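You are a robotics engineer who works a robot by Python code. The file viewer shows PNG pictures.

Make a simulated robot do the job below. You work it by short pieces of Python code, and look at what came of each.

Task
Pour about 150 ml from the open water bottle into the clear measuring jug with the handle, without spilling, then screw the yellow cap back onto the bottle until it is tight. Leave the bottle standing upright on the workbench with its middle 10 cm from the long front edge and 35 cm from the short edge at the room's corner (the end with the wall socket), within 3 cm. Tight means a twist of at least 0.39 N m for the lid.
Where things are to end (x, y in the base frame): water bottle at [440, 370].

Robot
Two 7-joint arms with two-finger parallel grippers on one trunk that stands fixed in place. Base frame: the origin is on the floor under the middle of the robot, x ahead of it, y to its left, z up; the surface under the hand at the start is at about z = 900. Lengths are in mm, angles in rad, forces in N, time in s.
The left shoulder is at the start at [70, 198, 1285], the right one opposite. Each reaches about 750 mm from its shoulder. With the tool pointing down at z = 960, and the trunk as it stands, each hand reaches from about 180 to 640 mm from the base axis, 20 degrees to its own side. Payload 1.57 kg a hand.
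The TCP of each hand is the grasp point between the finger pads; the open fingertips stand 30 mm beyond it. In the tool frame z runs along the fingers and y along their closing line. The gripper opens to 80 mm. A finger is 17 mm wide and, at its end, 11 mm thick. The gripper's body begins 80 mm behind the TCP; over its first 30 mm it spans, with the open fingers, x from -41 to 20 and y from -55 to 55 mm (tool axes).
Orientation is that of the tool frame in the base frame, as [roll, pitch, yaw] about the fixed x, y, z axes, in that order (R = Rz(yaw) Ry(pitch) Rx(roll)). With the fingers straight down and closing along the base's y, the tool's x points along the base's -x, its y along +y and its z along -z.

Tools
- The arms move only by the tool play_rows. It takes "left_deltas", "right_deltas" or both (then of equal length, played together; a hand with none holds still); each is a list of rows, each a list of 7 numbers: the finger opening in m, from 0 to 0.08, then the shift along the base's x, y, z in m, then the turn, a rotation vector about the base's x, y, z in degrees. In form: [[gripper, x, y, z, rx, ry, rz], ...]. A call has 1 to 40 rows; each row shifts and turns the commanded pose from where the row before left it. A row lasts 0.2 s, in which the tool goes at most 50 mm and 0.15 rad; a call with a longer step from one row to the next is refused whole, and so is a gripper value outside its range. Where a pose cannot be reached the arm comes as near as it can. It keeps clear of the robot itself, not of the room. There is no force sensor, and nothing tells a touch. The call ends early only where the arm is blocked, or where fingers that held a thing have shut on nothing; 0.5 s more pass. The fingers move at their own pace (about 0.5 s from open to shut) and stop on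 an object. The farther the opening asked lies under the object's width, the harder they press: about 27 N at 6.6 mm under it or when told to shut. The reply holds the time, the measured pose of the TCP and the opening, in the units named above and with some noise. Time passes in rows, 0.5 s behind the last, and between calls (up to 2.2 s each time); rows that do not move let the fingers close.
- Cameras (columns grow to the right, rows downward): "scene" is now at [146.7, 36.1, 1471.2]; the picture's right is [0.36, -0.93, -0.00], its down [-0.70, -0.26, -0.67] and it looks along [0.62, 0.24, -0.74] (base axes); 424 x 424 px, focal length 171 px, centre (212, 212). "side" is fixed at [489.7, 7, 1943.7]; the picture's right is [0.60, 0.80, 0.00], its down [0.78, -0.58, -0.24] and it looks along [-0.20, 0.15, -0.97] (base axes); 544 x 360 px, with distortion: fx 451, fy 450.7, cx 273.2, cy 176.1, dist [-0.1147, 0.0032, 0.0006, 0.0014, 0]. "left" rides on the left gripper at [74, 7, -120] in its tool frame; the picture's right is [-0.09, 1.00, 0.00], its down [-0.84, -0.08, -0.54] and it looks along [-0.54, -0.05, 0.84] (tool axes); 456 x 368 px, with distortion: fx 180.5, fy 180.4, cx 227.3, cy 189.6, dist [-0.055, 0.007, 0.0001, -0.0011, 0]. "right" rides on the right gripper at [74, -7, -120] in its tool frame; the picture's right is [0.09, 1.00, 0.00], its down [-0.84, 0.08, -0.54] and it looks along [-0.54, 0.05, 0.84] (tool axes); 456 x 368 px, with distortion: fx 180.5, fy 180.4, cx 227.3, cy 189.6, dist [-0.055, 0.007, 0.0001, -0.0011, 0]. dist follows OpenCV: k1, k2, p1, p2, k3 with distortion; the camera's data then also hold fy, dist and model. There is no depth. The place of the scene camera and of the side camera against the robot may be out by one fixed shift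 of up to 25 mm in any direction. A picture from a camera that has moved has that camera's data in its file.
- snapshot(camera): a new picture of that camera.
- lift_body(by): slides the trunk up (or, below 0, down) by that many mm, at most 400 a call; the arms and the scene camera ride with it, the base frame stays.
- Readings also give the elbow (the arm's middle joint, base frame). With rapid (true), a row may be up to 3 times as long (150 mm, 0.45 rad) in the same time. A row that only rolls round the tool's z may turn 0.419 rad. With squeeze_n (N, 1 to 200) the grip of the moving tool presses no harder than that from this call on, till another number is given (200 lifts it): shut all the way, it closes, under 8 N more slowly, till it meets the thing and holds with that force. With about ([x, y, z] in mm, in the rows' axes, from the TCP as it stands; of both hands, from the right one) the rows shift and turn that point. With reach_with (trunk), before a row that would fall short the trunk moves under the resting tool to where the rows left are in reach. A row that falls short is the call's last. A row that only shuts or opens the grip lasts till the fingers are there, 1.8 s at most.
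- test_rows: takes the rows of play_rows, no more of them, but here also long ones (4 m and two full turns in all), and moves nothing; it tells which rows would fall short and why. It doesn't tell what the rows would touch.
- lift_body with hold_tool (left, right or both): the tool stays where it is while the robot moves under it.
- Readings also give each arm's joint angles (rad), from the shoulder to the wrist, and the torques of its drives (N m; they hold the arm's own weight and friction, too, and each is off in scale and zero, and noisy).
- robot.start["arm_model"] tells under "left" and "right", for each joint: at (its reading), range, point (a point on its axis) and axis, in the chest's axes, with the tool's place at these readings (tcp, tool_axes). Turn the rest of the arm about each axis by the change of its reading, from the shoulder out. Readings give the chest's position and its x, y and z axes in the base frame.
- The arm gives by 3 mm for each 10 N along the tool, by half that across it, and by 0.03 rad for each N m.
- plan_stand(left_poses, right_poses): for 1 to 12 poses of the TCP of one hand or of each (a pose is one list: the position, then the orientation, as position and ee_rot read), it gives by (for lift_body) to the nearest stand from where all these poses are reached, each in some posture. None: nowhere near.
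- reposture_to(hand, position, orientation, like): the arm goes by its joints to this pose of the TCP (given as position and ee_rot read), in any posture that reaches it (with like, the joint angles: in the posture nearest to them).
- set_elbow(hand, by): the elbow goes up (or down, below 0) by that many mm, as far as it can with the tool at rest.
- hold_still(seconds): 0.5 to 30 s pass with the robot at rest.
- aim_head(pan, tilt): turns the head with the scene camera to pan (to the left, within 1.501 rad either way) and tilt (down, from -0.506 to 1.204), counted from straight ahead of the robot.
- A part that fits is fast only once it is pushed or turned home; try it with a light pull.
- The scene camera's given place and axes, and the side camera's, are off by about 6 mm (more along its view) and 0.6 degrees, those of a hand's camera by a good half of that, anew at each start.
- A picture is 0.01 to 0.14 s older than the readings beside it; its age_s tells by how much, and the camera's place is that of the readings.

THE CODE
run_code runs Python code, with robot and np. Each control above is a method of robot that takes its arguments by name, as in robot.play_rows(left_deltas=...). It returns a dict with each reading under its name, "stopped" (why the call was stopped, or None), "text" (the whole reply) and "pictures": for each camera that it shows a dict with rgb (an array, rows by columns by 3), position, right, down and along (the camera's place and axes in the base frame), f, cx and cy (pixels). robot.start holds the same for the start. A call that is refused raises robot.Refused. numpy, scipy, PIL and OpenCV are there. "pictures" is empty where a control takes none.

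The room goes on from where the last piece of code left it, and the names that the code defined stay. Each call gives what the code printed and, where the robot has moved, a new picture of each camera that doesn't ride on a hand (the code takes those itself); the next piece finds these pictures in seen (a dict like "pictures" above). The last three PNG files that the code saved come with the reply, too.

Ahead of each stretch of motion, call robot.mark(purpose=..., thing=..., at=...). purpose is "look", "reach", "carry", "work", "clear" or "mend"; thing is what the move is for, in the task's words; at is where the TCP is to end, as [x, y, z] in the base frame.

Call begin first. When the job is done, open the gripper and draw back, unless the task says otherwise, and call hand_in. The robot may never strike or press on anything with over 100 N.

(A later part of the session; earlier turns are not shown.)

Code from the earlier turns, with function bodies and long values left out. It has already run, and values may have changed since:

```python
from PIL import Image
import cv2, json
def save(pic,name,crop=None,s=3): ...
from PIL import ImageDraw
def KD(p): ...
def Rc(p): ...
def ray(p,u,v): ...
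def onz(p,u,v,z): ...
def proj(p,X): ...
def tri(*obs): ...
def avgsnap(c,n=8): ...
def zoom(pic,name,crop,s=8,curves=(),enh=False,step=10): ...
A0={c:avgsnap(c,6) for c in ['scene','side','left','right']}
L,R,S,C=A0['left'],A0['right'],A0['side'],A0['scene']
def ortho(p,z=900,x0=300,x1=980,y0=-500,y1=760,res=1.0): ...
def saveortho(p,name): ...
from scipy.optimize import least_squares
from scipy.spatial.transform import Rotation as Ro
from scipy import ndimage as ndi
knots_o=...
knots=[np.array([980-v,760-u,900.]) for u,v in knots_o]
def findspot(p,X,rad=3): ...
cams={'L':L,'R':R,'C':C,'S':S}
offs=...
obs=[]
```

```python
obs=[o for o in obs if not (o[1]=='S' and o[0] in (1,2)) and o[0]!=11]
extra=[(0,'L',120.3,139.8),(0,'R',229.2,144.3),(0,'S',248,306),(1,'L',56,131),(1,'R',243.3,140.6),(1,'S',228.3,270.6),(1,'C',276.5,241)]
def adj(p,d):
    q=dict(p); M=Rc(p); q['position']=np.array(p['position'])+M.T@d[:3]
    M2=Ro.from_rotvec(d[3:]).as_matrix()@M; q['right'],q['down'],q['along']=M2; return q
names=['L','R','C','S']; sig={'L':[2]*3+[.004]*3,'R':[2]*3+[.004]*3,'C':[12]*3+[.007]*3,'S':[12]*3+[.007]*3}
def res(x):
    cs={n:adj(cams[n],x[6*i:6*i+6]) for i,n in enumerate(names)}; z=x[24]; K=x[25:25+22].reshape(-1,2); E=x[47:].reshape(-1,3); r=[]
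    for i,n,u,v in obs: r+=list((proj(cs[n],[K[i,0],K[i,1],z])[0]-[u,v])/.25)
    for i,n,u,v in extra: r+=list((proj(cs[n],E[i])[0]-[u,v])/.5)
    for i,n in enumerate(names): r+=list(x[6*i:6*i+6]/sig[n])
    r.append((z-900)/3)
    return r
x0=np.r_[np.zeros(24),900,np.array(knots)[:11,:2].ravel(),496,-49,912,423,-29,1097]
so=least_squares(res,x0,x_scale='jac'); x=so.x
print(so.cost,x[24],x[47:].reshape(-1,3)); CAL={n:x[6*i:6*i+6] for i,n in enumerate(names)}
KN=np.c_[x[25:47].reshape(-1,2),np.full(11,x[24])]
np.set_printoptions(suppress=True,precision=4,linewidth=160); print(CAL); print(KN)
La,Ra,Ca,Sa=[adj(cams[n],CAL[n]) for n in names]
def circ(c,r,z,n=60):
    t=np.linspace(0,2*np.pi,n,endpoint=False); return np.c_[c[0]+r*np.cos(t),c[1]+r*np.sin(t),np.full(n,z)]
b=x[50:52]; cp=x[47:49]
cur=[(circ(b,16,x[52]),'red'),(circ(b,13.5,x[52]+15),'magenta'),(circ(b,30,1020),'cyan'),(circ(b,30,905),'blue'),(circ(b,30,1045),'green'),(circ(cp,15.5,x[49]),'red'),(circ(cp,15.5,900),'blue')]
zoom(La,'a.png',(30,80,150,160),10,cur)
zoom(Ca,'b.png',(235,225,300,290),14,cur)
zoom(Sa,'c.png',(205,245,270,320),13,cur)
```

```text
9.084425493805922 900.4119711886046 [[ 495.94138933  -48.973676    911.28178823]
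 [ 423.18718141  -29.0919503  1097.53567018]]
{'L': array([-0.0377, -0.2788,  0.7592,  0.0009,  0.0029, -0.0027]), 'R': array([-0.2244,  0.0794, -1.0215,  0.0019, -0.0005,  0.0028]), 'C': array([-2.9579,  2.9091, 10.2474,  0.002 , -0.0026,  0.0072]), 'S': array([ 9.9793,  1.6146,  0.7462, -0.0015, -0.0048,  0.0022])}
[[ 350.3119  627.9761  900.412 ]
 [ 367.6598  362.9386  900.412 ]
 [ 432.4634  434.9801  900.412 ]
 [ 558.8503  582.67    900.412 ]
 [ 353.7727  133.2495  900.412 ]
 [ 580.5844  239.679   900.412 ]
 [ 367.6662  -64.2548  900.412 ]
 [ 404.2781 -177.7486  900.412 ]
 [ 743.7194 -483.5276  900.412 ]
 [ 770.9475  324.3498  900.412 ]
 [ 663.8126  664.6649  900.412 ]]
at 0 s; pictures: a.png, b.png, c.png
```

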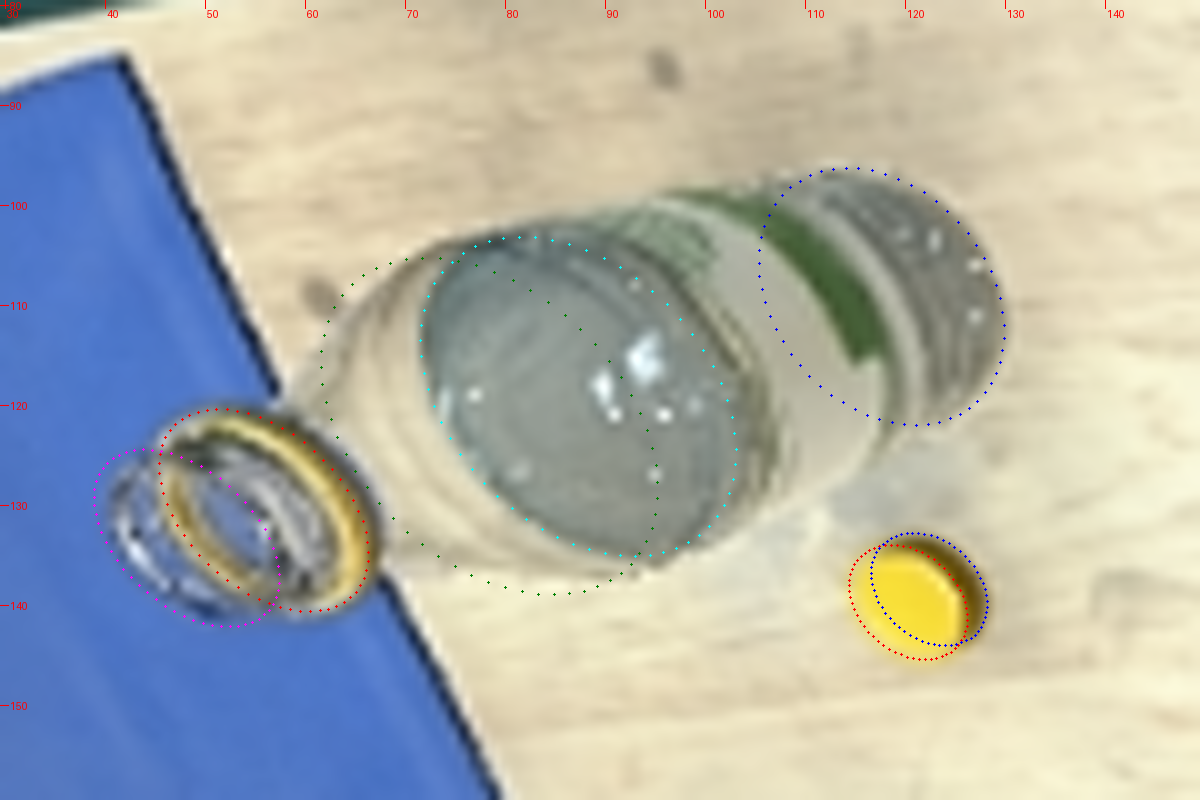

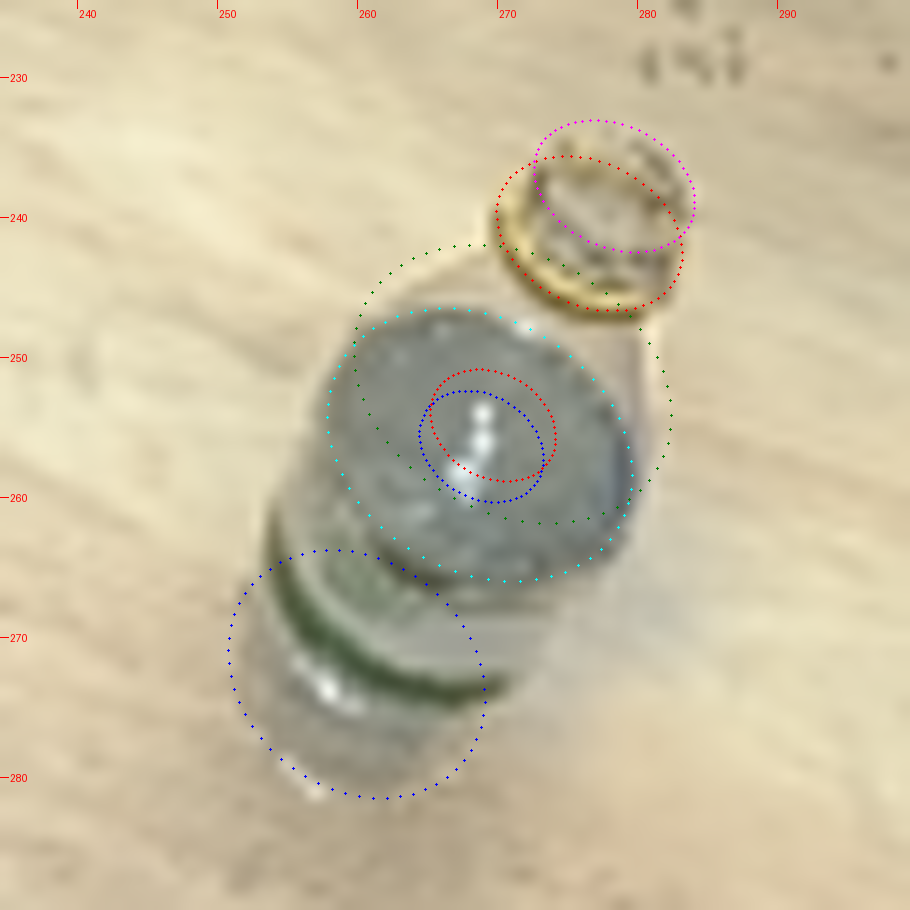

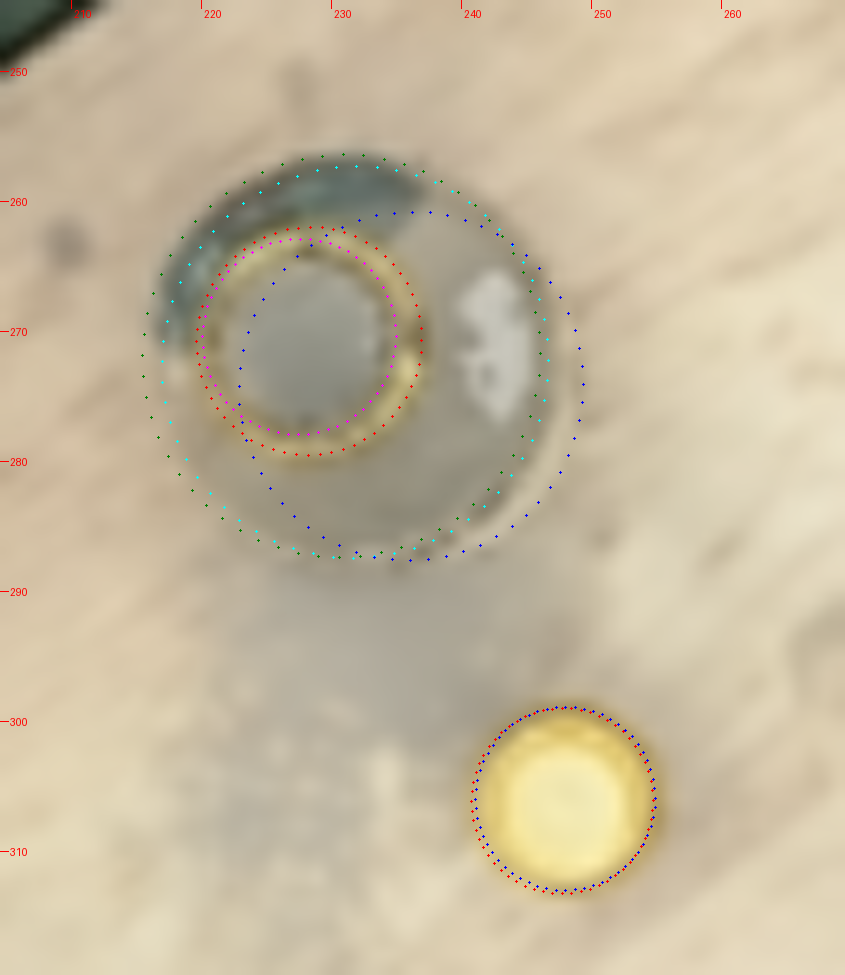

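```python
J=(568.5,173.5)
cur=[(circ(J,46,901),'blue'),(circ(J,60,1040),'red')]
zoom(La,'a.png',(165,125,255,225),9,cur,enh=True)
zoom(Ca,'b.png',(190,175,250,240),13,cur,enh=True)
zoom(Sa,'c.png',(310,225,400,325),9,cur,enh=True)
AM=robot.start['arm_model']
def fk(h,q,cz=1285.,full=False):
    m=AM[h]; Rm=np.eye(3); t=np.zeros(3); pts=[];axs=[]
    for i in range(7):
        a=np.array(m['axis'][i]);a/=np.linalg.norm(a); p=np.array(m['point'][i])
        pts.append(Rm@p+t);axs.append(Rm@a)
        Ri=Ro.from_rotvec(a*(q[i]-m['at'][i])).as_matrix()
        t=Rm@(p-Ri@p)+t; Rm=Rm@Ri
    o=np.array([3.8,1.2,cz]); P=Rm@np.array(m['tcp'])+t+o; Rt=Rm@np.array(m['tool_axes']).T
    return (P,Rt,np.array(pts)+o,np.array(axs)) if full else (P,Rt)
def ik(h,P,Rt,q0,cz=1285.,it=60):
    q=np.array(q0,float); lim=np.array(AM[h]['range'])
    for k in range(it):
        p,r,pts,axs=fk(h,q,cz,True)
        e=np.r_[(np.array(P)-p)/300,Ro.from_matrix(Rt@r.T).as_rotvec()]
        if np.linalg.norm(e)<1e-4: break
        Jm=np.r_[np.cross(axs,p-pts).T/300,axs.T]
        dq=Jm.T@np.linalg.solve(Jm@Jm.T+1e-3*np.eye(6),e); dq*=min(1,.3/np.abs(dq).max())
        q=np.clip(q+dq,lim[:,0],lim[:,1])
    return q,np.linalg.norm(e)
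def Rside(psi,pitch=0):
    a=np.radians(psi);b=np.radians(pitch)
    z=np.array([np.cos(a)*np.cos(b),np.sin(a)*np.cos(b),-np.sin(b)]); x=np.array([np.cos(a)*np.sin(b),np.sin(a)*np.sin(b),np.cos(b)])
    return np.c_[x,np.cross(z,x),z]
def Rdown(xaz):
    a=np.radians(xaz); x=np.array([np.cos(a),np.sin(a),0]); z=np.array([0,0,-1.]); return np.c_[x,np.cross(z,x),z]
def eul(Rm): return Ro.from_matrix(Rm).as_euler('xyz')
np.set_printoptions(precision=2)
rng=np.random.default_rng(0)
for h,psi in [('left',-40),('right',50)]:
    lim=np.array(AM[h]['range']); sols=[]
    for k in range(60):
        q,e=ik(h,[423,-29,1015],Rside(psi),rng.uniform(lim[:,0],lim[:,1]))
        if e<1e-3: sols.append(q)
    for q in sorted(sols,key=lambda q:(np.sign(q[2]),np.sign(q[5]),q[0])):
        f=fk(h,q,full=True); print(h,q,f[2][3],f[3][5])
f=fk('left',robot.start['left_joint angles'],full=True); print(proj(Sa,f[2][5]),proj(Sa,f[2][5]+90*f[3][5]))
f=fk('right',robot.start['right_joint angles'],full=True); print(proj(Sa,f[2][5]),proj(Sa,f[2][5]+90*f[3][5]))
```

```text
left [-0.56 -0.4  -0.21  2.17  1.05 -0.76  1.67] [ -27.78   96.07 1078.36] [-0.06 -0.07  1.  ]
left [-0.56 -0.4  -0.21  2.17  1.05 -0.76  1.67] [ -27.78   96.07 1078.36] [-0.06 -0.07  1.  ]
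left [-0.09  0.57 -0.6   1.93 -2.86 -0.06  0.13] [  73.51  321.26 1066.  ] [0.64 0.76 0.13]
left [-0.09  0.57 -0.6   1.93 -2.86 -0.06  0.13] [  73.51  321.26 1066.  ] [0.64 0.76 0.13]
left [-0.09  0.57 -0.6   1.93 -2.86 -0.06  0.13] [  73.51  321.26 1066.  ] [0.64 0.76 0.13]
left [ 0.08  0.67 -0.89  1.8  -2.09 -0.29 -0.54] [ 105.49  338.28 1079.3 ] [ 0.55  0.66 -0.51]
left [ 0.21  0.73 -1.06  1.78 -1.89 -0.4  -0.66] [ 126.16  347.24 1090.38] [ 0.51  0.61 -0.61]
left [ 0.39  0.78 -1.3   1.77 -1.72 -0.53 -0.72] [ 153.22  354.95 1106.65] [ 0.48  0.57 -0.66]
left [ 0.91  0.76 -1.93  1.77 -1.41 -0.86 -0.72] [ 221.65  352.44 1155.98] [ 0.48  0.58 -0.66]
left [ 1.2   0.64 -2.29  1.78 -1.23 -1.07 -0.65] [ 262.8   331.53 1192.57] [ 0.51  0.61 -0.6 ]
left [ 1.37  0.51 -2.51  1.79 -1.1  -1.22 -0.57] [ 288.09  306.18 1219.48] [ 0.54  0.64 -0.54]
left [-0.52 -0.4  -0.09  1.77 -1.64  0.75 -2.03] [ -18.64   99.1  1072.81] [-0.28 -0.34 -0.9 ]
left [-0.52 -0.4  -0.09  1.77 -1.64  0.75 -2.03] [ -18.64   99.1  1072.81] [-0.28 -0.34 -0.9 ]
left [-0.49 -0.2  -0.23  1.77 -1.46  0.56 -2.03] [ -18.93  144.3  1057.12] [-0.29 -0.34 -0.9 ]
left [-0.46 -0.07 -0.32  1.77 -1.31  0.44 -2.08] [ -14.63  172.81 1050.53] [-0.31 -0.37 -0.87]
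left [-0.44 -0.01 -0.37  1.78 -1.22  0.38 -2.12] [ -11.44  186.38 1048.29] [-0.34 -0.4  -0.85]
left [-0.42  0.04 -0.42  1.79 -1.13  0.33 -2.17] [  -8.21  197.75 1046.87] [-0.36 -0.43 -0.82]
left [-0.35  0.25 -0.65  1.95 -0.16  0.04 -3.  ] [   7.55  244.11 1046.47] [-0.64 -0.76 -0.14]
left [-0.11  0.58 -0.59  2.05  2.86  0.05  0.68] [  69.99  322.11 1066.46] [0.5  0.6  0.63]
left [-0.03  0.65 -0.74  2.14  2.35  0.2   1.23] [  85.05  335.56 1075.08] [0.21 0.25 0.94]
left [ 0.01  0.68 -0.79  2.15  2.27  0.25  1.33] [  92.2   340.28 1078.84] [0.15 0.18 0.97]
left [ 0.72  0.83 -1.59  2.17  2.09  0.75  1.85] [ 195.08  365.01 1143.79] [-0.18 -0.21  0.96]
left [ 0.78  0.83 -1.65  2.17  2.09  0.78  1.87] [ 202.12  364.03 1149.1 ] [-0.19 -0.22  0.96]
left [ 1.36  0.57 -2.28  2.15  2.24  1.2   2.15] [ 284.08  315.99 1223.16] [-0.35 -0.42  0.84]
left [ 1.42  0.51 -2.34  2.15  2.27  1.26  2.19] [ 293.05  303.75 1233.61] [-0.37 -0.44  0.81]
right [-0.29  0.63 -0.37  2.18  1.78 -0.27  1.81] [  36.52 -335.75 1078.  ] [ 0.18 -0.15 -0.97]
right [-0.13  0.82 -0.49  2.12  2.42 -0.16  1.34] [  72.58 -371.91 1104.06] [-0.17  0.15 -0.97]
right [-0.03  0.88 -0.57  2.03  2.86 -0.19  0.96] [  88.9  -381.38 1114.62] [-0.44  0.37 -0.82]
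right [ 0.14  0.96 -0.77  1.91 -2.86 -0.28  0.48] [ 113.27 -391.29 1130.67] [-0.68  0.57 -0.46]
right [ 0.14  0.96 -0.77  1.91 -2.86 -0.28  0.48] [ 113.27 -391.29 1130.67] [-0.68  0.57 -0.46]
right [ 0.14  0.96 -0.77  1.91 -2.86 -0.28  0.48] [ 113.28 -391.29 1130.67] [-0.68  0.57 -0.46]
right [ 0.45  1.03 -1.18  1.82 -2.37 -0.43  0.09] [ 145.88 -398.58 1154.19] [-0.76  0.64 -0.09]
right [ 0.83  1.03 -1.67  1.78 -2.03 -0.6  -0.12] [ 181.26 -398.18 1181.49] [-0.76  0.64  0.12]
right [ 0.91  1.02 -1.76  1.77 -1.98 -0.64 -0.14] [ 188.32 -396.97 1187.07] [-0.76  0.64  0.14]
right [ 1.1   0.98 -2.02  1.76 -1.84 -0.74 -0.19] [ 208.15 -391.37 1202.91] [-0.75  0.63  0.19]
right [ 1.43  0.81 -2.46  1.75 -1.59 -0.98 -0.24] [ 250.54 -366.67 1237.51] [-0.74  0.62  0.24]
right [ 1.46  0.78 -2.51  1.75 -1.56 -1.01 -0.24] [ 255.61 -362.29 1241.71] [-0.74  0.62  0.24]
right [-0.38  0.08 -0.11  1.76 -1.33  0.77 -1.86] [   3.54 -213.23 1043.58] [ 0.22 -0.18  0.96]
right [-0.37  0.17 -0.19  1.77 -1.22  0.68 -1.9 ] [   6.27 -235.64 1045.32] [ 0.25 -0.21  0.95]
right [-0.37  0.22 -0.23  1.77 -1.16  0.63 -1.93] [   8.4  -247.08 1046.84] [ 0.27 -0.22  0.94]
right [-0.36  0.25 -0.25  1.77 -1.12  0.61 -1.94] [   9.5  -252.12 1047.65] [ 0.28 -0.23  0.93]
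right [-0.32  0.45 -0.44  1.82 -0.77  0.42 -2.16] [  23.64 -296.42 1058.95] [ 0.43 -0.36  0.83]
right [-0.31  0.46 -0.44  1.82 -0.75  0.42 -2.17] [  24.14 -297.61 1059.37] [ 0.43 -0.36  0.82]
right [-0.31  0.48 -0.46  1.83 -0.71  0.4  -2.2 ] [  25.72 -301.33 1060.73] [ 0.45 -0.38  0.81]
right [-0.2   0.72 -0.71  2.01  0.16  0.21 -2.93] [  51.9  -348.7  1085.19] [ 0.75 -0.63  0.21]
right [-0.19  0.74 -0.72  2.03  0.25  0.2  -3.  ] [  54.03 -351.72 1087.31] [ 0.76 -0.64  0.14]
right [-0.4  -0.4   0.12  2.17  1.2  -1.2   1.71] [   7.49 -103.09 1061.22] [ 0.11 -0.09 -0.99]
right [-0.4  -0.4   0.12  2.17  1.2  -1.2   1.71] [   7.49 -103.09 1061.22] [ 0.11 -0.09 -0.99]
right [-0.4  -0.4   0.12  2.17  1.2  -1.2   1.71] [   7.49 -103.09 1061.22] [ 0.11 -0.09 -0.99]
right [-0.4  -0.4   0.12  2.17  1.2  -1.2   1.71] [   7.49 -103.09 1061.22] [ 0.11 -0.09 -0.99]
right [-0.4  -0.4   0.12  2.17  1.2  -1.2   1.71] [   7.49 -103.09 1061.22] [ 0.11 -0.09 -0.99]
right [-0.4  -0.4   0.12  2.17  1.2  -1.2   1.71] [   7.49 -103.09 1061.22] [ 0.11 -0.09 -0.99]
right [-0.35 -0.4   0.25  1.76 -1.75  1.19 -1.85] [  17.   -106.23 1057.47] [ 0.21 -0.17  0.96]
right [-0.35 -0.4   0.25  1.76 -1.75  1.19 -1.85] [  17.   -106.23 1057.47] [ 0.21 -0.17  0.96]
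right [-0.35 -0.4   0.25  1.76 -1.75  1.19 -1.85] [  17.   -106.23 1057.47] [ 0.21 -0.17  0.96]
right [-0.35 -0.4   0.25  1.76 -1.75  1.19 -1.85] [  17.   -106.23 1057.47] [ 0.21 -0.17  0.96]
right [-0.35 -0.4   0.25  1.76 -1.75  1.19 -1.85] [  17.02 -106.24 1057.46] [ 0.21 -0.17  0.96]
[[408.33 131.43]] [[328.83 126.55]]
[[118.37 235.36]] [[154.28 334.24]]
at 0 s; pictures: a.png, b.png, c.png
```

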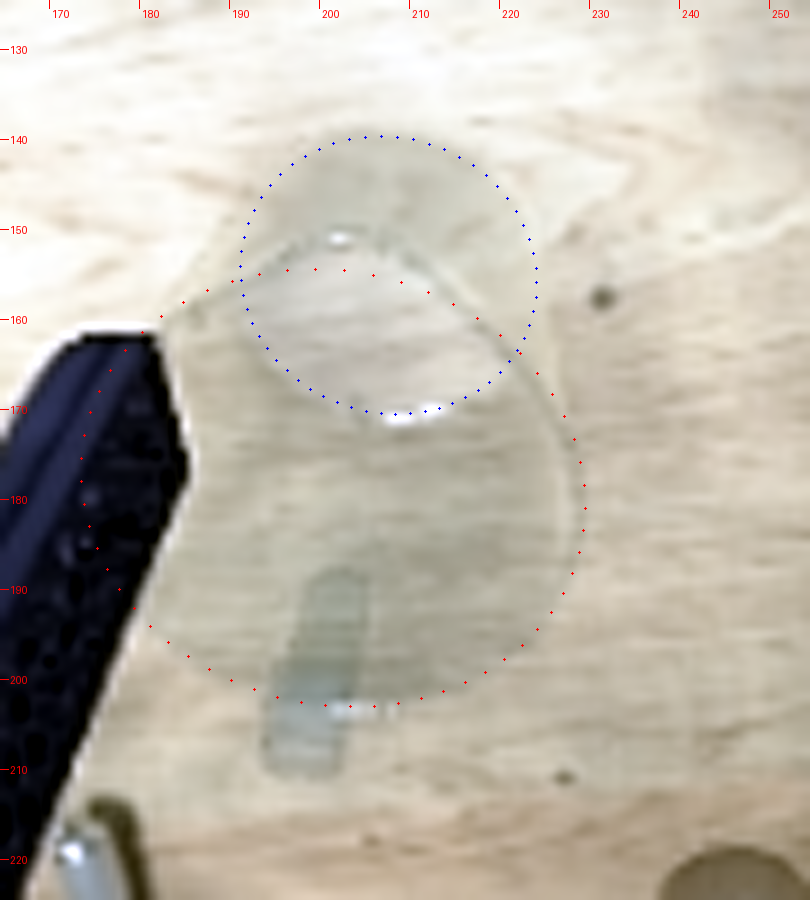

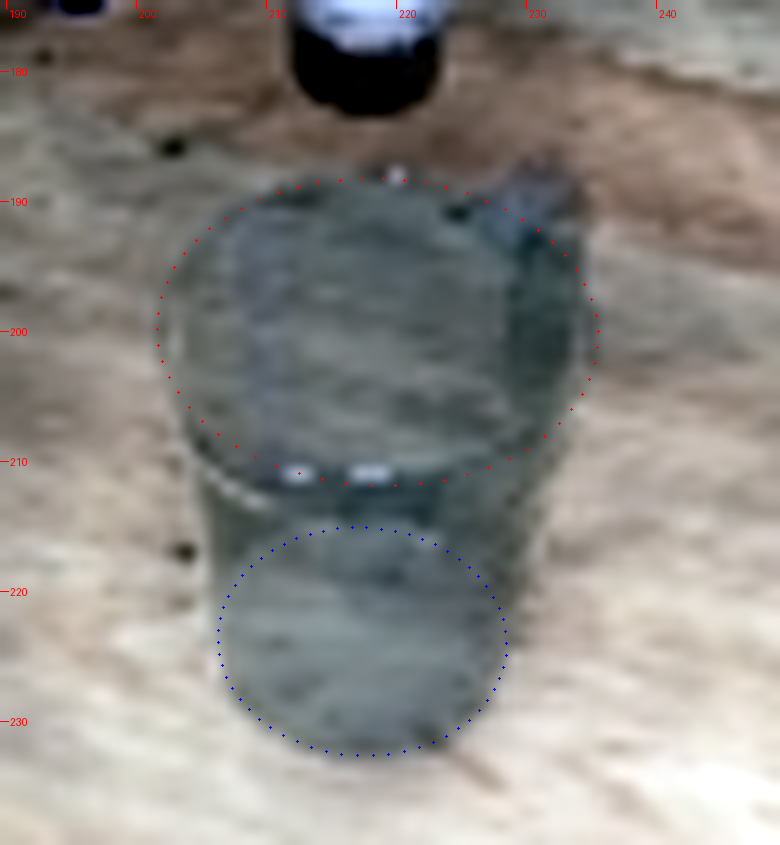

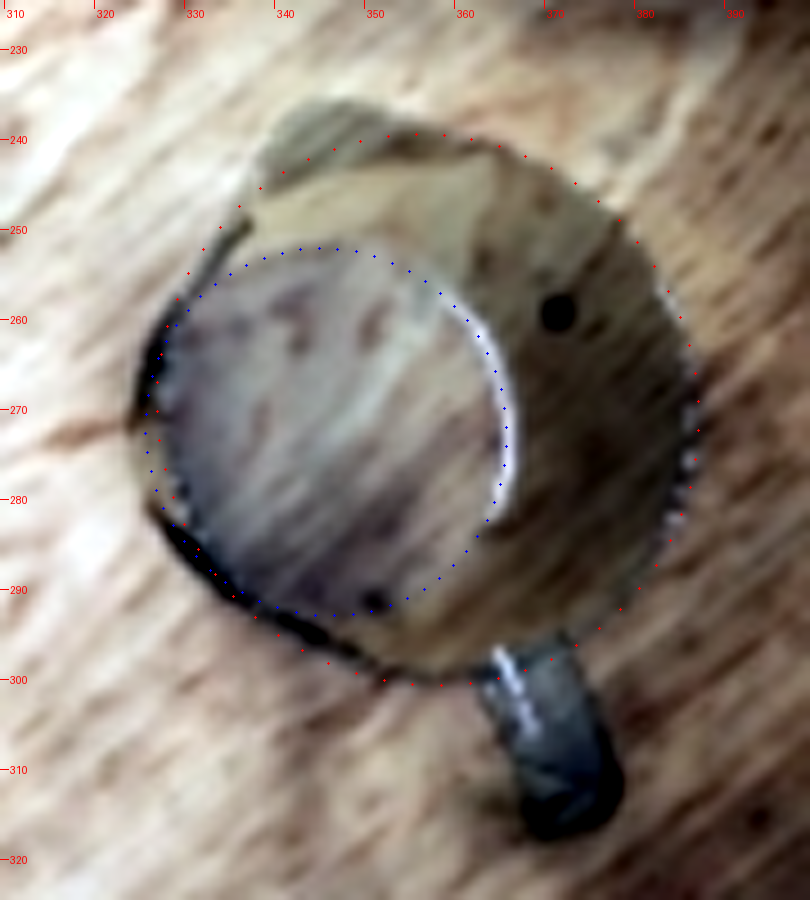

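```python
B0=np.array([423.2,-29.1]); J=np.array(J); GZ=1015.
def hv(psi): a=np.radians(psi); return np.array([np.cos(a),np.sin(a),0])
def Rpour(psi,th): return Ro.from_rotvec(-np.radians(th)*hv(psi)).as_matrix()@Rside(psi)
def pourpose(psi,th,back=15,zm=1077,Lm=94):
    Rm=Rpour(psi,th); m=np.r_[J,zm]-back*hv(psi+90); return m-Lm*Rm[:,0],Rm
def follow(h,q,poses,n=15):
    out=[]
    for P,Rm in poses:
        p0,r0=fk(h,q); rv=Ro.from_matrix(Rm@r0.T).as_rotvec(); em=0
        for s in np.linspace(0,1,n+1)[1:]:
            q,e=ik(h,p0+(np.array(P)-p0)*s,Ro.from_rotvec(rv*s).as_matrix()@r0,q); em=max(em,e)
        f=fk(h,q,full=True); print('  ',np.round(P),q,'err%.3f'%em,'elb',f[2][3].round(),'ax6',f[3][5]); out.append(q)
    return out
qs=np.array(robot.start['left_joint angles'])
for psi in (-55,-65):
  for seed in ([0.72,0.83,-1.59,2.17,2.09,0.75,1.85],[0.1,0.68,-0.79,2.15,2.27,0.5,1.33],[0.39,0.78,-1.3,1.77,-1.72,-0.53,-0.72]):
    pre=np.r_[B0,GZ+15]-85*hv(psi)
    q,e=ik('left',pre,Rside(psi),seed); print(psi,q,e)
    follow('left',q,[(np.r_[B0,GZ],Rside(psi)),pourpose(psi,65),pourpose(psi,89),pourpose(psi,65),([425,120,GZ],Rside(psi)),([440,370,GZ],Rside(-30)),(np.array([440,370,GZ+30])-90*hv(-30),Rside(-30))])
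print('lamp',tri((La,398,284),(Ca,143,117)))
```

```text
-55 [ 0.7   1.24 -1.69  2.33  1.4   0.54  2.47] 4.180225939011797e-05
   [ 423.  -29. 1015.] [ 0.74  0.91 -1.58  2.11  1.73  0.45  2.24] err0.000 elb [ 190.  379. 1157.] ax6 [-0.51 -0.35  0.79]
   [ 486.  116. 1037.] [ 1.7   0.96 -2.57  1.98  1.48  0.91  3.  ] err1.103 elb [ 227.  395. 1283.] ax6 [-0.79 -0.58  0.18]
   [ 479.  111. 1075.] [ 1.84  1.09 -2.57  2.14  1.5   0.76  3.  ] err1.489 elb [ 200.  414. 1298.] ax6 [-0.79 -0.58  0.21]
   [ 486.  116. 1037.] [ 1.7   0.96 -2.57  1.98  1.48  0.91  3.  ] err1.103 elb [ 227.  395. 1283.] ax6 [-0.79 -0.58  0.18]
   [ 425.  120. 1015.] [ 1.51  1.14 -2.57  2.06  1.26  0.89  2.89] err0.000 elb [ 186.  420. 1256.] ax6 [-0.79 -0.55  0.25]
   [ 440.  370. 1015.] [ 1.5   1.53 -2.57  1.73  1.1   1.06  3.  ] err0.236 elb [  93.  448. 1261.] ax6 [-0.5  -0.86 -0.1 ]
   [ 362.  415. 1045.] [-1.15  2.21 -0.62  1.83  1.57  1.84  3.  ] err0.154 elb [ 203.  410. 1321.] ax6 [-0.5  -0.87  0.  ]
-55 [-0.49  0.71 -0.2   2.32  1.97 -0.37  1.67] 3.578734888890271e-06
   [ 423.  -29. 1015.] [-0.01  0.67 -0.74  2.12  1.56 -0.09  2.06] err0.000 elb [  90.  341. 1079.] ax6 [-0.39 -0.27  0.88]
   [ 486.  116. 1037.] [-0.01  0.84 -0.27  1.87  2.37 -0.56  2.71] err0.000 elb [  95.  381. 1114.] ax6 [-0. -0.  1.]
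   [ 479.  111. 1075.] [ 0.1   1.08 -0.41  1.97  2.69 -0.42  3.  ] err0.000 elb [ 109.  414. 1161.] ax6 [0.1  0.07 0.99]
   [ 486.  116. 1037.] [ 0.04  0.91 -0.35  1.85  2.52 -0.53  2.61] err0.000 elb [ 104.  391. 1126.] ax6 [0.08 0.06 1.  ]
   [ 425.  120. 1015.] [-0.37  0.72 -0.02  2.03  2.25 -0.65  1.54] err0.000 elb [  30.  363. 1100.] ax6 [0.03 0.02 1.  ]
   [ 440.  370. 1015.] [-0.51  0.68  0.54  1.67  2.44 -0.87  1.48] err0.000 elb [   1.  366. 1112.] ax6 [0.05 0.08 1.  ]
   [ 362.  415. 1045.] [-0.78  0.61  0.85  1.74  2.53 -1.06  1.51] err0.000 elb [ -51.  360. 1135.] ax6 [0.03 0.06 1.  ]
-55 [ 0.68  1.2  -1.52  1.96 -2.26 -0.56  0.03] 5.540356837406408e-05
   [ 423.  -29. 1015.] [ 0.7   0.87 -1.45  1.73 -2.2  -0.43 -0.04] err0.000 elb [ 191.  372. 1149.] ax6 [ 0.82  0.57 -0.04]
   [ 486.  116. 1037.] [ 1.23  1.12 -1.88  1.57 -2.42 -0.72  1.67] err0.000 elb [ 194.  412. 1233.] ax6 [0.71 0.49 0.51]
   [ 479.  111. 1075.] [ 1.38  1.2  -1.95  1.73 -2.4  -0.64  2.11] err0.000 elb [ 181.  423. 1254.] ax6 [0.7  0.49 0.53]
   [ 486.  116. 1037.] [ 1.23  1.12 -1.88  1.57 -2.42 -0.72  1.67] err0.000 elb [ 194.  412. 1233.] ax6 [0.71 0.49 0.51]
   [ 425.  120. 1015.] [ 0.97  1.25 -1.72  1.72 -2.45 -0.74  0.4 ] err0.000 elb [ 155.  427. 1222.] ax6 [0.75 0.53 0.39]
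   [ 440.  370. 1015.] [ 0.88  1.51 -1.75  1.36 -2.28 -1.07  0.55] err0.000 elb [ 101.  447. 1255.] ax6 [0.43 0.74 0.52]
   [ 362.  415. 1045.] [ 0.84  1.75 -1.79  1.45 -2.34 -1.24  0.6 ] err0.000 elb [  53.  450. 1294.] ax6 [0.41 0.71 0.56]
-65 [ 0.86  1.22 -1.84  2.15  0.91  0.57  3.  ] 0.0008266490259675322
   [ 423.  -29. 1015.] [ 0.8   0.91 -1.68  2.01  1.18  0.42  2.79] err0.000 elb [ 195.  379. 1162.] ax6 [-0.85 -0.4   0.35]
   [ 478.  131. 1037.] [ 1.82  1.   -2.57  1.98  1.29  0.96  3.  ] err1.397 elb [ 219.  401. 1300.] ax6 [-0.86 -0.51 -0.05]
   [ 470.  127. 1075.] [ 2.04  1.22 -2.57  2.2   1.27  0.71  3.  ] err1.848 elb [ 171.  428. 1311.] ax6 [-0.84 -0.53 -0.08]
   [ 478.  131. 1037.] [ 1.82  1.   -2.57  1.98  1.29  0.96  3.  ] err1.397 elb [ 219.  401. 1300.] ax6 [-0.86 -0.51 -0.05]
   [ 425.  120. 1015.] [ 1.54  1.09 -2.57  1.91  1.01  0.96  3.  ] err0.177 elb [ 200.  413. 1258.] ax6 [-0.9  -0.43 -0.02]
   [ 440.  370. 1015.] [ 1.5   1.53 -2.57  1.73  1.1   1.06  3.  ] err0.236 elb [  93.  448. 1261.] ax6 [-0.5  -0.86 -0.1 ]
   [ 362.  415. 1045.] [-1.15  2.21 -0.62  1.83  1.57  1.84  3.  ] err0.154 elb [ 203.  410. 1321.] ax6 [-0.5  -0.87  0.  ]
-65 [-0.29  0.8  -0.22  2.16  2.2  -0.58  1.59] 1.8645594214000467e-06
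   [ 423.  -29. 1015.] [ 0.03  0.64 -0.59  2.01  1.96 -0.42  1.74] err0.000 elb [ 101.  335. 1076.] ax6 [-0.15 -0.07  0.99]
   [ 478.  131. 1037.] [ 0.13  0.91 -0.35  1.7   2.54 -0.82  2.61] err0.000 elb [ 118.  391. 1131.] ax6 [0.08 0.04 1.  ]
   [ 470.  127. 1075.] [ 0.19  1.1  -0.44  1.82  2.73 -0.71  3.  ] err0.000 elb [ 119.  416. 1168.] ax6 [0.11 0.05 0.99]
   [ 478.  131. 1037.] [ 0.16  0.94 -0.39  1.69  2.58 -0.81  2.58] err0.000 elb [ 121.  395. 1136.] ax6 [0.11 0.05 0.99]
   [ 425.  120. 1015.] [-0.2   0.81 -0.12  1.88  2.38 -0.84  1.49] err0.000 elb [  64.  378. 1109.] ax6 [0.07 0.03 1.  ]
   [ 440.  370. 1015.] [-0.55  0.76  0.5   1.65  2.58 -0.83  1.39] err0.000 elb [   2.  381. 1127.] ax6 [0.09 0.16 0.98]
   [ 362.  415. 1045.] [-0.85  0.69  0.82  1.71  2.65 -1.02  1.42] err0.000 elb [ -52.  374. 1153.] ax6 [0.07 0.13 0.99]
-65 [ 0.98  1.18 -1.7   1.87 -2.56 -0.62  0.44] 3.7571384355624512e-06
   [ 423.  -29. 1015.] [ 0.93  0.86 -1.62  1.67 -2.49 -0.5   0.36] err0.000 elb [ 217.  371. 1175.] ax6 [0.85 0.39 0.36]
   [ 478.  131. 1037.] [ 1.36  1.07 -2.01  1.45 -2.59 -0.92  1.87] err0.000 elb [ 206.  407. 1245.] ax6 [0.67 0.31 0.67]
   [ 470.  127. 1075.] [ 1.54  1.17 -2.11  1.62 -2.59 -0.84  2.33] err0.000 elb [ 191.  419. 1268.] ax6 [0.65 0.3  0.7 ]
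   [ 478.  131. 1037.] [ 1.36  1.07 -2.01  1.45 -2.59 -0.92  1.87] err0.000 elb [ 206.  407. 1245.] ax6 [0.67 0.31 0.67]
   [ 425.  120. 1015.] [ 1.13  1.19 -1.84  1.62 -2.65 -0.86  0.63] err0.000 elb [ 174.  421. 1228.] ax6 [0.73 0.34 0.59]
   [ 440.  370. 1015.] [ 0.98  1.51 -1.85  1.35 -2.27 -1.07  0.54] err0.000 elb [ 102.  446. 1255.] ax6 [0.43 0.74 0.52]
   [ 362.  415. 1045.] [ 0.95  1.76 -1.87  1.45 -2.36 -1.22  0.61] err0.000 elb [  48.  449. 1292.] ax6 [0.41 0.71 0.58]
lamp (array([ 560.1,  398.5, 1285.3]), [2.7, 2.7])
at 0 s; pictures: none, as the robot has not moved
```

```python
psi=-62
pre=np.r_[B0,GZ+5]-100*hv(psi)
for seed in ([-0.29,0.8,-0.22,2.16,2.2,-0.58,1.59],[-0.5,0.55,0.2,2.16,2.2,-0.8,1.3]):
    q,e=ik('left',pre,Rside(psi),seed); print(psi,q,e,fk('left',q,full=True)[2][3])
    follow('left',q,[(np.r_[B0,GZ],Rside(psi)),pourpose(psi,65),pourpose(psi,92),pourpose(psi,65),([425,120,GZ],Rside(psi)),([440,370,GZ],Rside(-35)),(np.array([440,370,GZ+30])-90*hv(-35),Rside(-35))])
    for s in np.linspace(0,1,11):
        P,Rm,pts,ax=fk('left',qs+(q-qs)*s,full=True)
        print('%.1f'%s,'tip',(P+30*Rm[:,2]).round(),'cam',(P+Rm@[74,7,-120]).round(),'wr',pts[5].round(),'el',pts[3].round())
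qpre=q
print(robot.plan_stand(left_poses=[list(pre)+list(eul(Rside(psi))),list(pourpose(psi,90)[0])+list(eul(pourpose(psi,90)[1]))]))
print(eul(Rside(psi)),Ro.from_euler('xyz',eul(Rside(psi))).as_matrix()-Rside(psi))
```

```text
-62 [-0.41  0.78 -0.16  2.18  2.23 -0.57  1.51] 5.1123956971528495e-05 [  24.73  371.43 1108.59]
   [ 423.  -29. 1015.] [ 0.03  0.66 -0.63  2.04  1.94 -0.32  1.75] err0.000 elb [ 100.  340. 1079.] ax6 [-0.16 -0.08  0.98]
   [ 480.  126. 1037.] [ 0.11  0.93 -0.36  1.75  2.55 -0.73  2.6 ] err0.000 elb [ 114.  393. 1131.] ax6 [0.09 0.05 0.99]
   [ 472.  122. 1080.] [ 0.22  1.14 -0.5   1.87  2.81 -0.61  3.  ] err0.000 elb [ 120.  421. 1178.] ax6 [0.15 0.08 0.98]
   [ 480.  126. 1037.] [ 0.16  0.97 -0.43  1.73  2.64 -0.71  2.54] err0.000 elb [ 119.  399. 1141.] ax6 [0.15 0.08 0.99]
   [ 425.  120. 1015.] [-0.23  0.84 -0.13  1.91  2.43 -0.75  1.45] err0.000 elb [  59.  383. 1115.] ax6 [0.11 0.06 0.99]
   [ 440.  370. 1015.] [-0.5   0.84  0.44  1.55  2.64 -0.94  1.36] err0.000 elb [  17.  393. 1135.] ax6 [0.12 0.17 0.98]
   [ 366.  422. 1045.] [-0.81  0.8   0.78  1.58  2.7  -1.13  1.4 ] err0.000 elb [ -31.  391. 1160.] ax6 [0.1  0.14 0.98]
0.0 tip [ 452.  241. 1229.] cam [ 377.  248. 1378.] wr [ 451.  241. 1469.] el [ 182.  363. 1441.]
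0.1 tip [ 451.  263. 1192.] cam [ 375.  278. 1341.] wr [ 448.  299. 1429.] el [ 167.  391. 1415.]
0.2 tip [ 446.  276. 1153.] cam [ 370.  300. 1300.] wr [ 439.  346. 1382.] el [ 151.  415. 1386.]
0.3 tip [ 438.  277. 1113.] cam [ 363.  312. 1258.] wr [ 424.  382. 1328.] el [ 133.  433. 1353.]
0.4 tip [ 429.  267. 1075.] cam [ 354.  313. 1217.] wr [ 405.  403. 1271.] el [ 115.  444. 1318.]
0.5 tip [ 419.  245. 1042.] cam [ 345.  305. 1179.] wr [ 383.  410. 1213.] el [  97.  449. 1281.]
0.6 tip [ 409.  214. 1016.] cam [ 336.  287. 1147.] wr [ 360.  401. 1157.] el [  80.  447. 1243.]
0.7 tip [401. 174. 999.] cam [ 328.  262. 1121.] wr [ 337.  378. 1108.] el [  63.  437. 1206.]
0.8 tip [395. 129. 994.] cam [ 321.  232. 1103.] wr [ 315.  343. 1067.] el [  49.  421. 1171.]
0.9 tip [ 392.   80. 1000.] cam [ 317.  197. 1094.] wr [ 295.  297. 1037.] el [  36.  399. 1138.]
1.0 tip [ 390.   33. 1020.] cam [ 314.  162. 1094.] wr [ 278.  245. 1020.] el [  25.  371. 1109.]
-62 [-0.44  0.67 -0.1   2.19  2.09 -0.64  1.6 ] 1.84482142435857e-05 [  11.5   352.41 1095.48]
   [ 423.  -29. 1015.] [-0.06  0.56 -0.53  2.05  1.77 -0.42  1.83] err0.000 elb [  81.  320. 1065.] ax6 [-0.23 -0.12  0.97]
   [ 480.  126. 1037.] [ 0.03  0.82 -0.23  1.78  2.37 -0.78  2.71] err0.000 elb [ 103.  378. 1112.] ax6 [-0.01 -0.    1.  ]
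   [ 472.  122. 1080.] [ 0.22  1.14 -0.5   1.87  2.81 -0.61  3.  ] err0.000 elb [ 120.  421. 1178.] ax6 [0.15 0.08 0.98]
   [ 480.  126. 1037.] [ 0.16  0.97 -0.43  1.73  2.64 -0.71  2.54] err0.000 elb [ 119.  399. 1141.] ax6 [0.15 0.08 0.99]
   [ 425.  120. 1015.] [-0.23  0.84 -0.13  1.91  2.43 -0.75  1.45] err0.000 elb [  59.  383. 1115.] ax6 [0.11 0.06 0.99]
   [ 440.  370. 1015.] [-0.5   0.84  0.44  1.55  2.64 -0.94  1.36] err0.000 elb [  17.  393. 1135.] ax6 [0.12 0.17 0.98]
   [ 366.  422. 1045.] [-0.81  0.8   0.78  1.58  2.7  -1.13  1.4 ] err0.000 elb [ -31.  391. 1160.] ax6 [0.1  0.14 0.98]
0.0 tip [ 452.  241. 1229.] cam [ 377.  248. 1378.] wr [ 451.  241. 1469.] el [ 182.  363. 1441.]
0.1 tip [ 451.  267. 1192.] cam [ 375.  280. 1340.] wr [ 448.  301. 1429.] el [ 166.  393. 1413.]
0.2 tip [ 445.  282. 1151.] cam [ 370.  304. 1298.] wr [ 438.  350. 1381.] el [ 149.  418. 1382.]
0.3 tip [ 437.  285. 1109.] cam [ 362.  316. 1255.] wr [ 422.  387. 1326.] el [ 130.  435. 1346.]
0.4 tip [ 426.  276. 1069.] cam [ 352.  318. 1213.] wr [ 402.  408. 1268.] el [ 111.  446. 1308.]
0.5 tip [ 415.  254. 1034.] cam [ 342.  309. 1174.] wr [ 380.  414. 1209.] el [  91.  449. 1269.]
0.6 tip [ 404.  221. 1006.] cam [ 333.  291. 1141.] wr [ 356.  405. 1153.] el [  72.  444. 1230.]
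0.7 tip [396. 179. 990.] cam [ 325.  264. 1115.] wr [ 333.  380. 1104.] el [  54.  431. 1192.]
0.8 tip [391. 131. 986.] cam [ 319.  232. 1098.] wr [ 311.  344. 1063.] el [  37.  412. 1156.]
0.9 tip [389.  81. 996.] cam [ 315.  197. 1091.] wr [ 293.  297. 1035.] el [  23.  385. 1123.]
1.0 tip [ 390.   33. 1020.] cam [ 314.  162. 1094.] wr [ 278.  245. 1020.] el [  12.  352. 1095.]
solution.py:74: UserWarning: Gimbal lock detected. Setting third angle to zero since it is not possible to uniquely determine all angles.
{'stopped': None, 'text': 'by: 0.0', 'by': 0.0, 'pictures': {}}
[ 2.06 -1.57  0.  ] [[ 0. -0.  0.]
 [ 0.  0. -0.]
 [ 0.  0. -0.]]
at 0 s; pictures: scene, side
```

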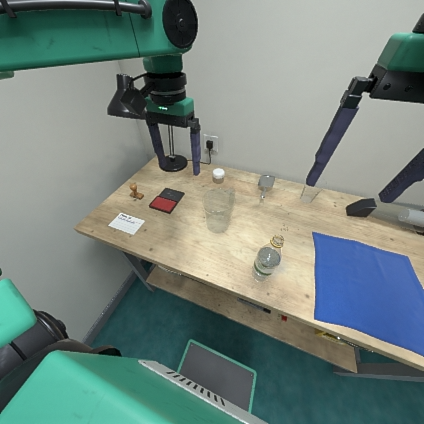

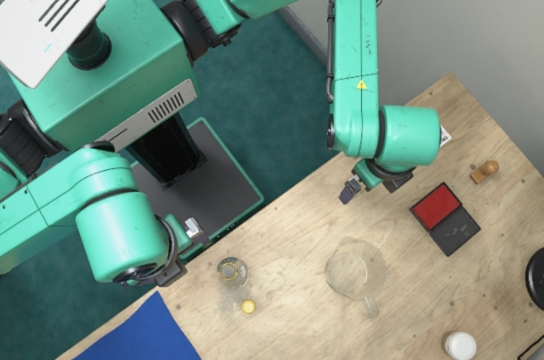

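```python
import warnings; warnings.filterwarnings('ignore')
def nullscan(h,q,P,Rm,steps=(-12,12),d=0.08):
    q,e=ik(h,P,Rm,q,it=200); out=[q]
    for sg in (-1,1):
        qq=q.copy(); prev=None
        for k in range(12):
            p,r,pts,axs=fk(h,qq,full=True); Jm=np.r_[np.cross(axs,p-pts).T/300,axs.T]; n=np.linalg.svd(Jm)[2][-1]
            n*=np.sign(n[2])*sg if prev is None else np.sign(n@prev); prev=n
            q2,e=ik(h,P,Rm,qq+n*0.2)
            if e>1e-3 or np.linalg.norm(q2-qq)<.05: break
            qq=q2; out.append(qq)
    for q in sorted(out,key=lambda q:q[2])[::2]: print('   ',q,fk(h,q,full=True)[2][3].round())
for psi in (-45,-55,-62,-72):
    print(psi); nullscan('left',[0.1,1.0,-0.3,1.87,2.6,-0.65,2.9],*pourpose(psi,90))
```

```text
-45
    [ 0.16  1.07 -0.51  2.04  2.86 -0.14  2.83] [ 115.  411. 1159.]
    [ 0.12  1.05 -0.48  2.08  2.67 -0.12  3.  ] [ 111.  409. 1154.]
-55
    [ 0.19  1.13 -0.51  1.95  2.85 -0.42  2.9 ] [ 117.  419. 1173.]
-62
    [ 0.26  1.15 -0.56  1.85  2.86 -0.61  2.92] [ 124.  421. 1181.]
-72
    [ 0.44  1.15 -0.69  1.68  2.86 -0.9   2.94] [ 140.  420. 1188.]
at 0 s; pictures: none, as the robot has not moved
```

```python
from scipy.optimize import minimize
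def best(h,P,Rm,q0,cz=1285.):
    lim=np.array(AM[h]['range'])
    def con(x):
        p,r=fk(h,x[:7],cz); return np.r_[(P-p)/300,Ro.from_matrix(Rm@r.T).as_rotvec()]
    s=minimize(lambda x:-x[7],np.r_[q0,0],method='SLSQP',constraints=[{'type':'eq','fun':con},{'type':'ineq','fun':lambda x:np.r_[x[:7]-lim[:,0]-x[7],lim[:,1]-x[:7]-x[7]]}],bounds=[(a-1.2,a+1.2) for a in q0]+[(-1,1)])
    return s.x,s.success
for psi in (-45,-62):
  for phi in (-30,-15,0,15,30):
    P,Rm=pourpose(psi,89); Rm=Rm@Ro.from_rotvec([np.radians(phi),0,0]).as_matrix()
    print(psi,phi,'tz',Rm[:,2],best('left',P,Rm,[0.2,1.1,-0.5,1.87,2.8,-0.6,2.9]))
for cz in (1365,1200,1120):
    print(cz,best('left',*pourpose(-62,89),[0.2,1.1,-0.5,1.87,2.8,-0.6,2.9],cz))
psi=-58
pre=np.r_[B0,GZ+5]-100*hv(psi)
for seed in ([-0.29,0.8,-0.22,2.16,-.94,0.58,-1.59],[0.68,1.2,-1.52,1.96,-2.26,-0.56,0.03]):
    q,e=ik('left',pre,Rside(psi),seed); print(psi,q,e,fk('left',q,full=True)[2][3])
    follow('left',q,[(np.r_[B0,GZ],Rside(psi)),pourpose(psi,65),pourpose(psi,92),pourpose(psi,65),([425,120,GZ],Rside(psi)),([440,370,GZ],Rside(-35)),(np.array([440,370,GZ+30])-90*hv(-35),Rside(-35))])
    for s in np.linspace(0,1,11):
        P,Rm,pts,ax=fk('left',qs+(q-qs)*s,full=True)
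        print('%.1f'%s,'tip',(P+30*Rm[:,2]).round(),'cam',(P+Rm@[74,7,-120]).round(),'wr',pts[5].round(),'el',pts[3].round())
```

```text
-45 -30 tz [ 0.61 -0.62  0.5 ] (array([-0.08,  0.25,  0.  ,  1.65,  2.51, -0.91,  2.65,  0.35]), True)
-45 -15 tz [ 0.68 -0.69  0.26] (array([-0.1 ,  0.63, -0.18,  1.89,  2.61, -0.5 ,  2.75,  0.25]), True)
-45 0 tz [ 0.71 -0.71  0.  ] (array([ 0.13,  1.05, -0.49,  2.05,  2.76, -0.13,  2.9 ,  0.1 ]), True)
-45 15 tz [ 0.69 -0.68 -0.26] (array([ 1.35,  1.27, -1.7 ,  2.12,  3.06,  0.1 ,  3.  , -0.19]), True)
-45 30 tz [ 0.62 -0.61 -0.5 ] (array([-0.88,  2.24,  0.58,  2.14,  3.2 ,  0.18,  3.34, -0.33]), True)
-62 -30 tz [ 0.4  -0.77  0.5 ] (array([ 0.05,  0.47, -0.07,  1.47,  2.65, -1.19,  2.79,  0.21]), True)
-62 -15 tz [ 0.45 -0.85  0.26] (array([ 0.03,  0.78, -0.22,  1.69,  2.71, -0.89,  2.85,  0.15]), True)
-62 0 tz [ 0.47 -0.88  0.  ] (array([ 0.22,  1.13, -0.5 ,  1.86,  2.8 , -0.62,  2.94,  0.06]), True)
-62 15 tz [ 0.46 -0.85 -0.26] (array([ 1.34,  1.34, -1.66,  1.97,  2.92, -0.41,  3.06, -0.06]), True)
-62 30 tz [ 0.41 -0.76 -0.5 ] (array([-0.86,  2.09,  0.54,  2.02,  3.06, -0.29,  3.2 , -0.2 ]), True)
1365 (array([ 0.16,  0.9 , -0.5 ,  1.6 ,  2.68, -0.77,  2.82,  0.18]), True)
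1200 (array([ 0.42,  1.34, -0.56,  2.03,  2.94, -0.52,  3.08, -0.08]), True)
1120 (array([ 1.4 ,  1.49, -1.36,  2.1 ,  3.06, -0.47,  3.23, -0.23]), True)
-58 [-0.5   0.48 -0.24  1.89 -0.91  0.7  -2.03] 6.547134385786664e-07 [ -13.53  308.41 1075.53]
   [ 423.  -29. 1015.] [-0.18  0.32 -0.49  1.69 -1.03  0.54 -1.96] err0.000 elb [  51.  266. 1044.] ax6 [-0.32 -0.2  -0.92]
   [ 484.  120. 1037.] [-0.01  0.73 -0.44  1.57 -0.54  0.73 -0.9 ] err0.000 elb [  94.  357. 1091.] ax6 [-0.38 -0.24 -0.89]
   [ 476.  116. 1080.] [-0.02  0.89 -0.48  1.77 -0.41  0.59 -0.42] err0.000 elb [  92.  385. 1118.] ax6 [-0.37 -0.23 -0.9 ]
   [ 484.  120. 1037.] [-0.01  0.73 -0.44  1.57 -0.54  0.73 -0.9 ] err0.000 elb [  94.  357. 1091.] ax6 [-0.38 -0.24 -0.9 ]
   [ 425.  120. 1015.] [-0.31  0.55 -0.16  1.66 -0.81  0.86 -1.98] err0.000 elb [  32.  325. 1072.] ax6 [-0.34 -0.21 -0.92]
   [ 440.  370. 1015.] [-0.38  0.66  0.25  1.32 -0.55  1.04 -2.05] err0.000 elb [  24.  357. 1095.] ax6 [-0.26 -0.38 -0.89]
   [ 366.  422. 1045.] [-0.65  0.68  0.51  1.37 -0.49  1.21 -2.01] err0.000 elb [ -22.  366. 1122.] ax6 [-0.24 -0.35 -0.9 ]
0.0 tip [ 452.  241. 1229.] cam [ 377.  248. 1378.] wr [ 451.  241. 1469.] el [ 182.  363. 1441.]
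0.1 tip [ 517.  321. 1212.] cam [ 406.  335. 1336.] wr [ 450.  316. 1442.] el [ 165.  396. 1409.]
0.2 tip [ 559.  400. 1196.] cam [ 425.  419. 1294.] wr [ 439.  379. 1403.] el [ 146.  422. 1373.]
0.3 tip [ 580.  462. 1176.] cam [ 436.  489. 1255.] wr [ 421.  425. 1352.] el [ 125.  440. 1332.]
0.4 tip [ 587.  494. 1150.] cam [ 441.  534. 1221.] wr [ 398.  453. 1293.] el [ 102.  448. 1289.]
0.5 tip [ 583.  489. 1117.] cam [ 442.  544. 1190.] wr [ 373.  460. 1231.] el [  78.  447. 1246.]
0.6 tip [ 571.  446. 1081.] cam [ 441.  516. 1160.] wr [ 348.  447. 1169.] el [  56.  436. 1203.]
0.7 tip [ 548.  368. 1047.] cam [ 431.  452. 1133.] wr [ 322.  415. 1113.] el [  34.  416. 1164.]
0.8 tip [ 511.  264. 1022.] cam [ 406.  359. 1111.] wr [ 299.  366. 1067.] el [  15.  387. 1128.]
0.9 tip [ 457.  146. 1013.] cam [ 362.  255. 1098.] wr [ 277.  304. 1035.] el [  -1.  351. 1098.]
1.0 tip [ 386.   30. 1020.] cam [ 301.  154. 1094.] wr [ 259.  234. 1020.] el [ -14.  308. 1076.]
-58 [ 0.74  1.23 -1.57  1.92 -2.4  -0.61  0.18] 9.908511129155128e-05 [ 145.71  424.65 1204.4 ]
   [ 423.  -29. 1015.] [ 0.76  0.87 -1.48  1.72 -2.32 -0.44  0.11] err0.000 elb [ 198.  373. 1156.] ax6 [0.84 0.53 0.11]
   [ 484.  120. 1037.] [ 1.26  1.11 -1.91  1.55 -2.49 -0.77  1.74] err0.000 elb [ 196.  411. 1237.] ax6 [0.7  0.43 0.57]
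   [ 476.  116. 1080.] [ 1.45  1.21 -2.    1.72 -2.48 -0.68  2.26] err0.000 elb [ 181.  424. 1261.] ax6 [0.67 0.42 0.61]
   [ 484.  120. 1037.] [ 1.26  1.11 -1.91  1.55 -2.49 -0.77  1.74] err0.000 elb [ 196.  411. 1237.] ax6 [0.7  0.43 0.57]
   [ 425.  120. 1015.] [ 1.01  1.23 -1.75  1.69 -2.53 -0.77  0.48] err0.000 elb [ 160.  426. 1224.] ax6 [0.75 0.47 0.46]
   [ 440.  370. 1015.] [ 0.93  1.47 -1.77  1.28 -2.39 -1.13  0.64] err0.000 elb [ 108.  445. 1251.] ax6 [0.46 0.66 0.6 ]
   [ 366.  422. 1045.] [ 0.9   1.7  -1.8   1.33 -2.44 -1.3   0.7 ] err0.000 elb [  62.  450. 1285.] ax6 [0.44 0.62 0.65]
0.0 tip [ 452.  241. 1229.] cam [ 377.  248. 1378.] wr [ 451.  241. 1469.] el [ 182.  363. 1441.]
0.1 tip [ 502.  386. 1249.] cam [ 392.  340. 1367.] wr [ 441.  310. 1468.] el [ 156.  386. 1430.]
0.2 tip [ 514.  509. 1284.] cam [ 390.  425. 1360.] wr [ 425.  363. 1452.] el [ 133.  406. 1413.]
0.3 tip [ 510.  588. 1317.] cam [ 380.  489. 1352.] wr [ 407.  397. 1419.] el [ 114.  423. 1390.]
0.4 tip [ 514.  615. 1334.] cam [ 375.  522. 1339.] wr [ 393.  411. 1370.] el [ 100.  436. 1363.]
0.5 tip [ 533.  589. 1327.] cam [ 380.  522. 1317.] wr [ 380.  405. 1310.] el [  92.  445. 1332.]
0.6 tip [ 559.  514. 1294.] cam [ 394.  487. 1285.] wr [ 366.  382. 1243.] el [  91.  449. 1301.]
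0.7 tip [ 572.  398. 1240.] cam [ 406.  419. 1244.] wr [ 347.  344. 1176.] el [  96.  449. 1271.]
0.8 tip [ 551.  260. 1172.] cam [ 400.  328. 1198.] wr [ 321.  302. 1116.] el [ 108.  444. 1244.]
0.9 tip [ 486.  127. 1098.] cam [ 365.  232. 1148.] wr [ 290.  262. 1063.] el [ 125.  436. 1221.]
1.0 tip [ 386.   30. 1020.] cam [ 301.  154. 1094.] wr [ 259.  234. 1020.] el [ 146.  425. 1204.]
at 0 s; pictures: none, as the robot has not moved
```

```python
PSI=-62
pre=np.r_[B0,GZ+5]-100*hv(PSI)
robot.mark(purpose='reach',thing='water bottle',at=[423,-29,1015])
r=robot.reposture_to(hand='left',position=[float(v) for v in pre],orientation=[float(v) for v in eul(Rside(PSI))],like=[-0.41,0.78,-0.16,2.18,2.23,-0.57,1.51])
print(r['text']); last=r
L1=avgsnap('left',8); L1a=adj(L1,CAL['L'])
print({k:v for k,v in L1.items() if k!='rgb'})
zoom(L1a,'a.png',(0,0,456,368),2.4,step=50)
cur=[(circ(B0,16,1097.5),'red'),(circ(B0,13,1109),'magenta'),(circ(B0,30.5,1020),'cyan'),(circ(B0,31,905),'blue'),(circ(cp,15.5,912),'red')]
zoom(L1a,'b.png',(140,30,290,250),5,cur)
```

```text
t: 3.7
left_position: [376.9, 59.1, 1019.6]
left_ee_rot: [3.082, -1.569, -1.024]
left_width: 79.9
left_joint angles: [-0.415, 0.775, -0.148, 2.185, 2.218, -0.572, 1.525]
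left_joint torques: [2.69, 3.73, 3.39, 5.15, 0.46, 0.0, 0.05]
left_elbow: [22.6, 370.7, 1110.6]
right_position: [384.3, -66.4, 1343.0]
right_ee_rot: [-3.139, -0.002, -3.14]
right_width: 80.0
right_joint angles: [2.238, 0.529, -1.408, 1.688, 2.248, -1.95, 1.344]
right_joint torques: [8.51, 0.35, 6.55, -2.26, -0.67, -0.04, -0.08]
right_elbow: [247.0, -299.2, 1432.6]
trunk travel left (down, up): [-859.0, 81.0]
chest position: [1.2, 0.5, 1285.4]
chest axes: [[1.0, 0.0, -0.0018], [0.0, 1.0, -0.0005], [0.0018, 0.0005, 1.0]]
head pan, tilt: [0.363, 0.836]
{'position': array([ 313.8,  161. , 1094. ]), 'right': array([-0.88, -0.47, -0.09]), 'down': array([-0.19,  0.52, -0.84]), 'along': array([ 0.44, -0.72, -0.54]), 'f': 180.5, 'cx': 227.3, 'cy': 189.6, 'fy': 180.4, 'dist': array([-0.06,  0.01,  0.  , -0.  ,  0.  ]), 'model': 'radial', 'age_s': 0.04}
at 4 s; pictures: scene, side, a.png, b.png
```

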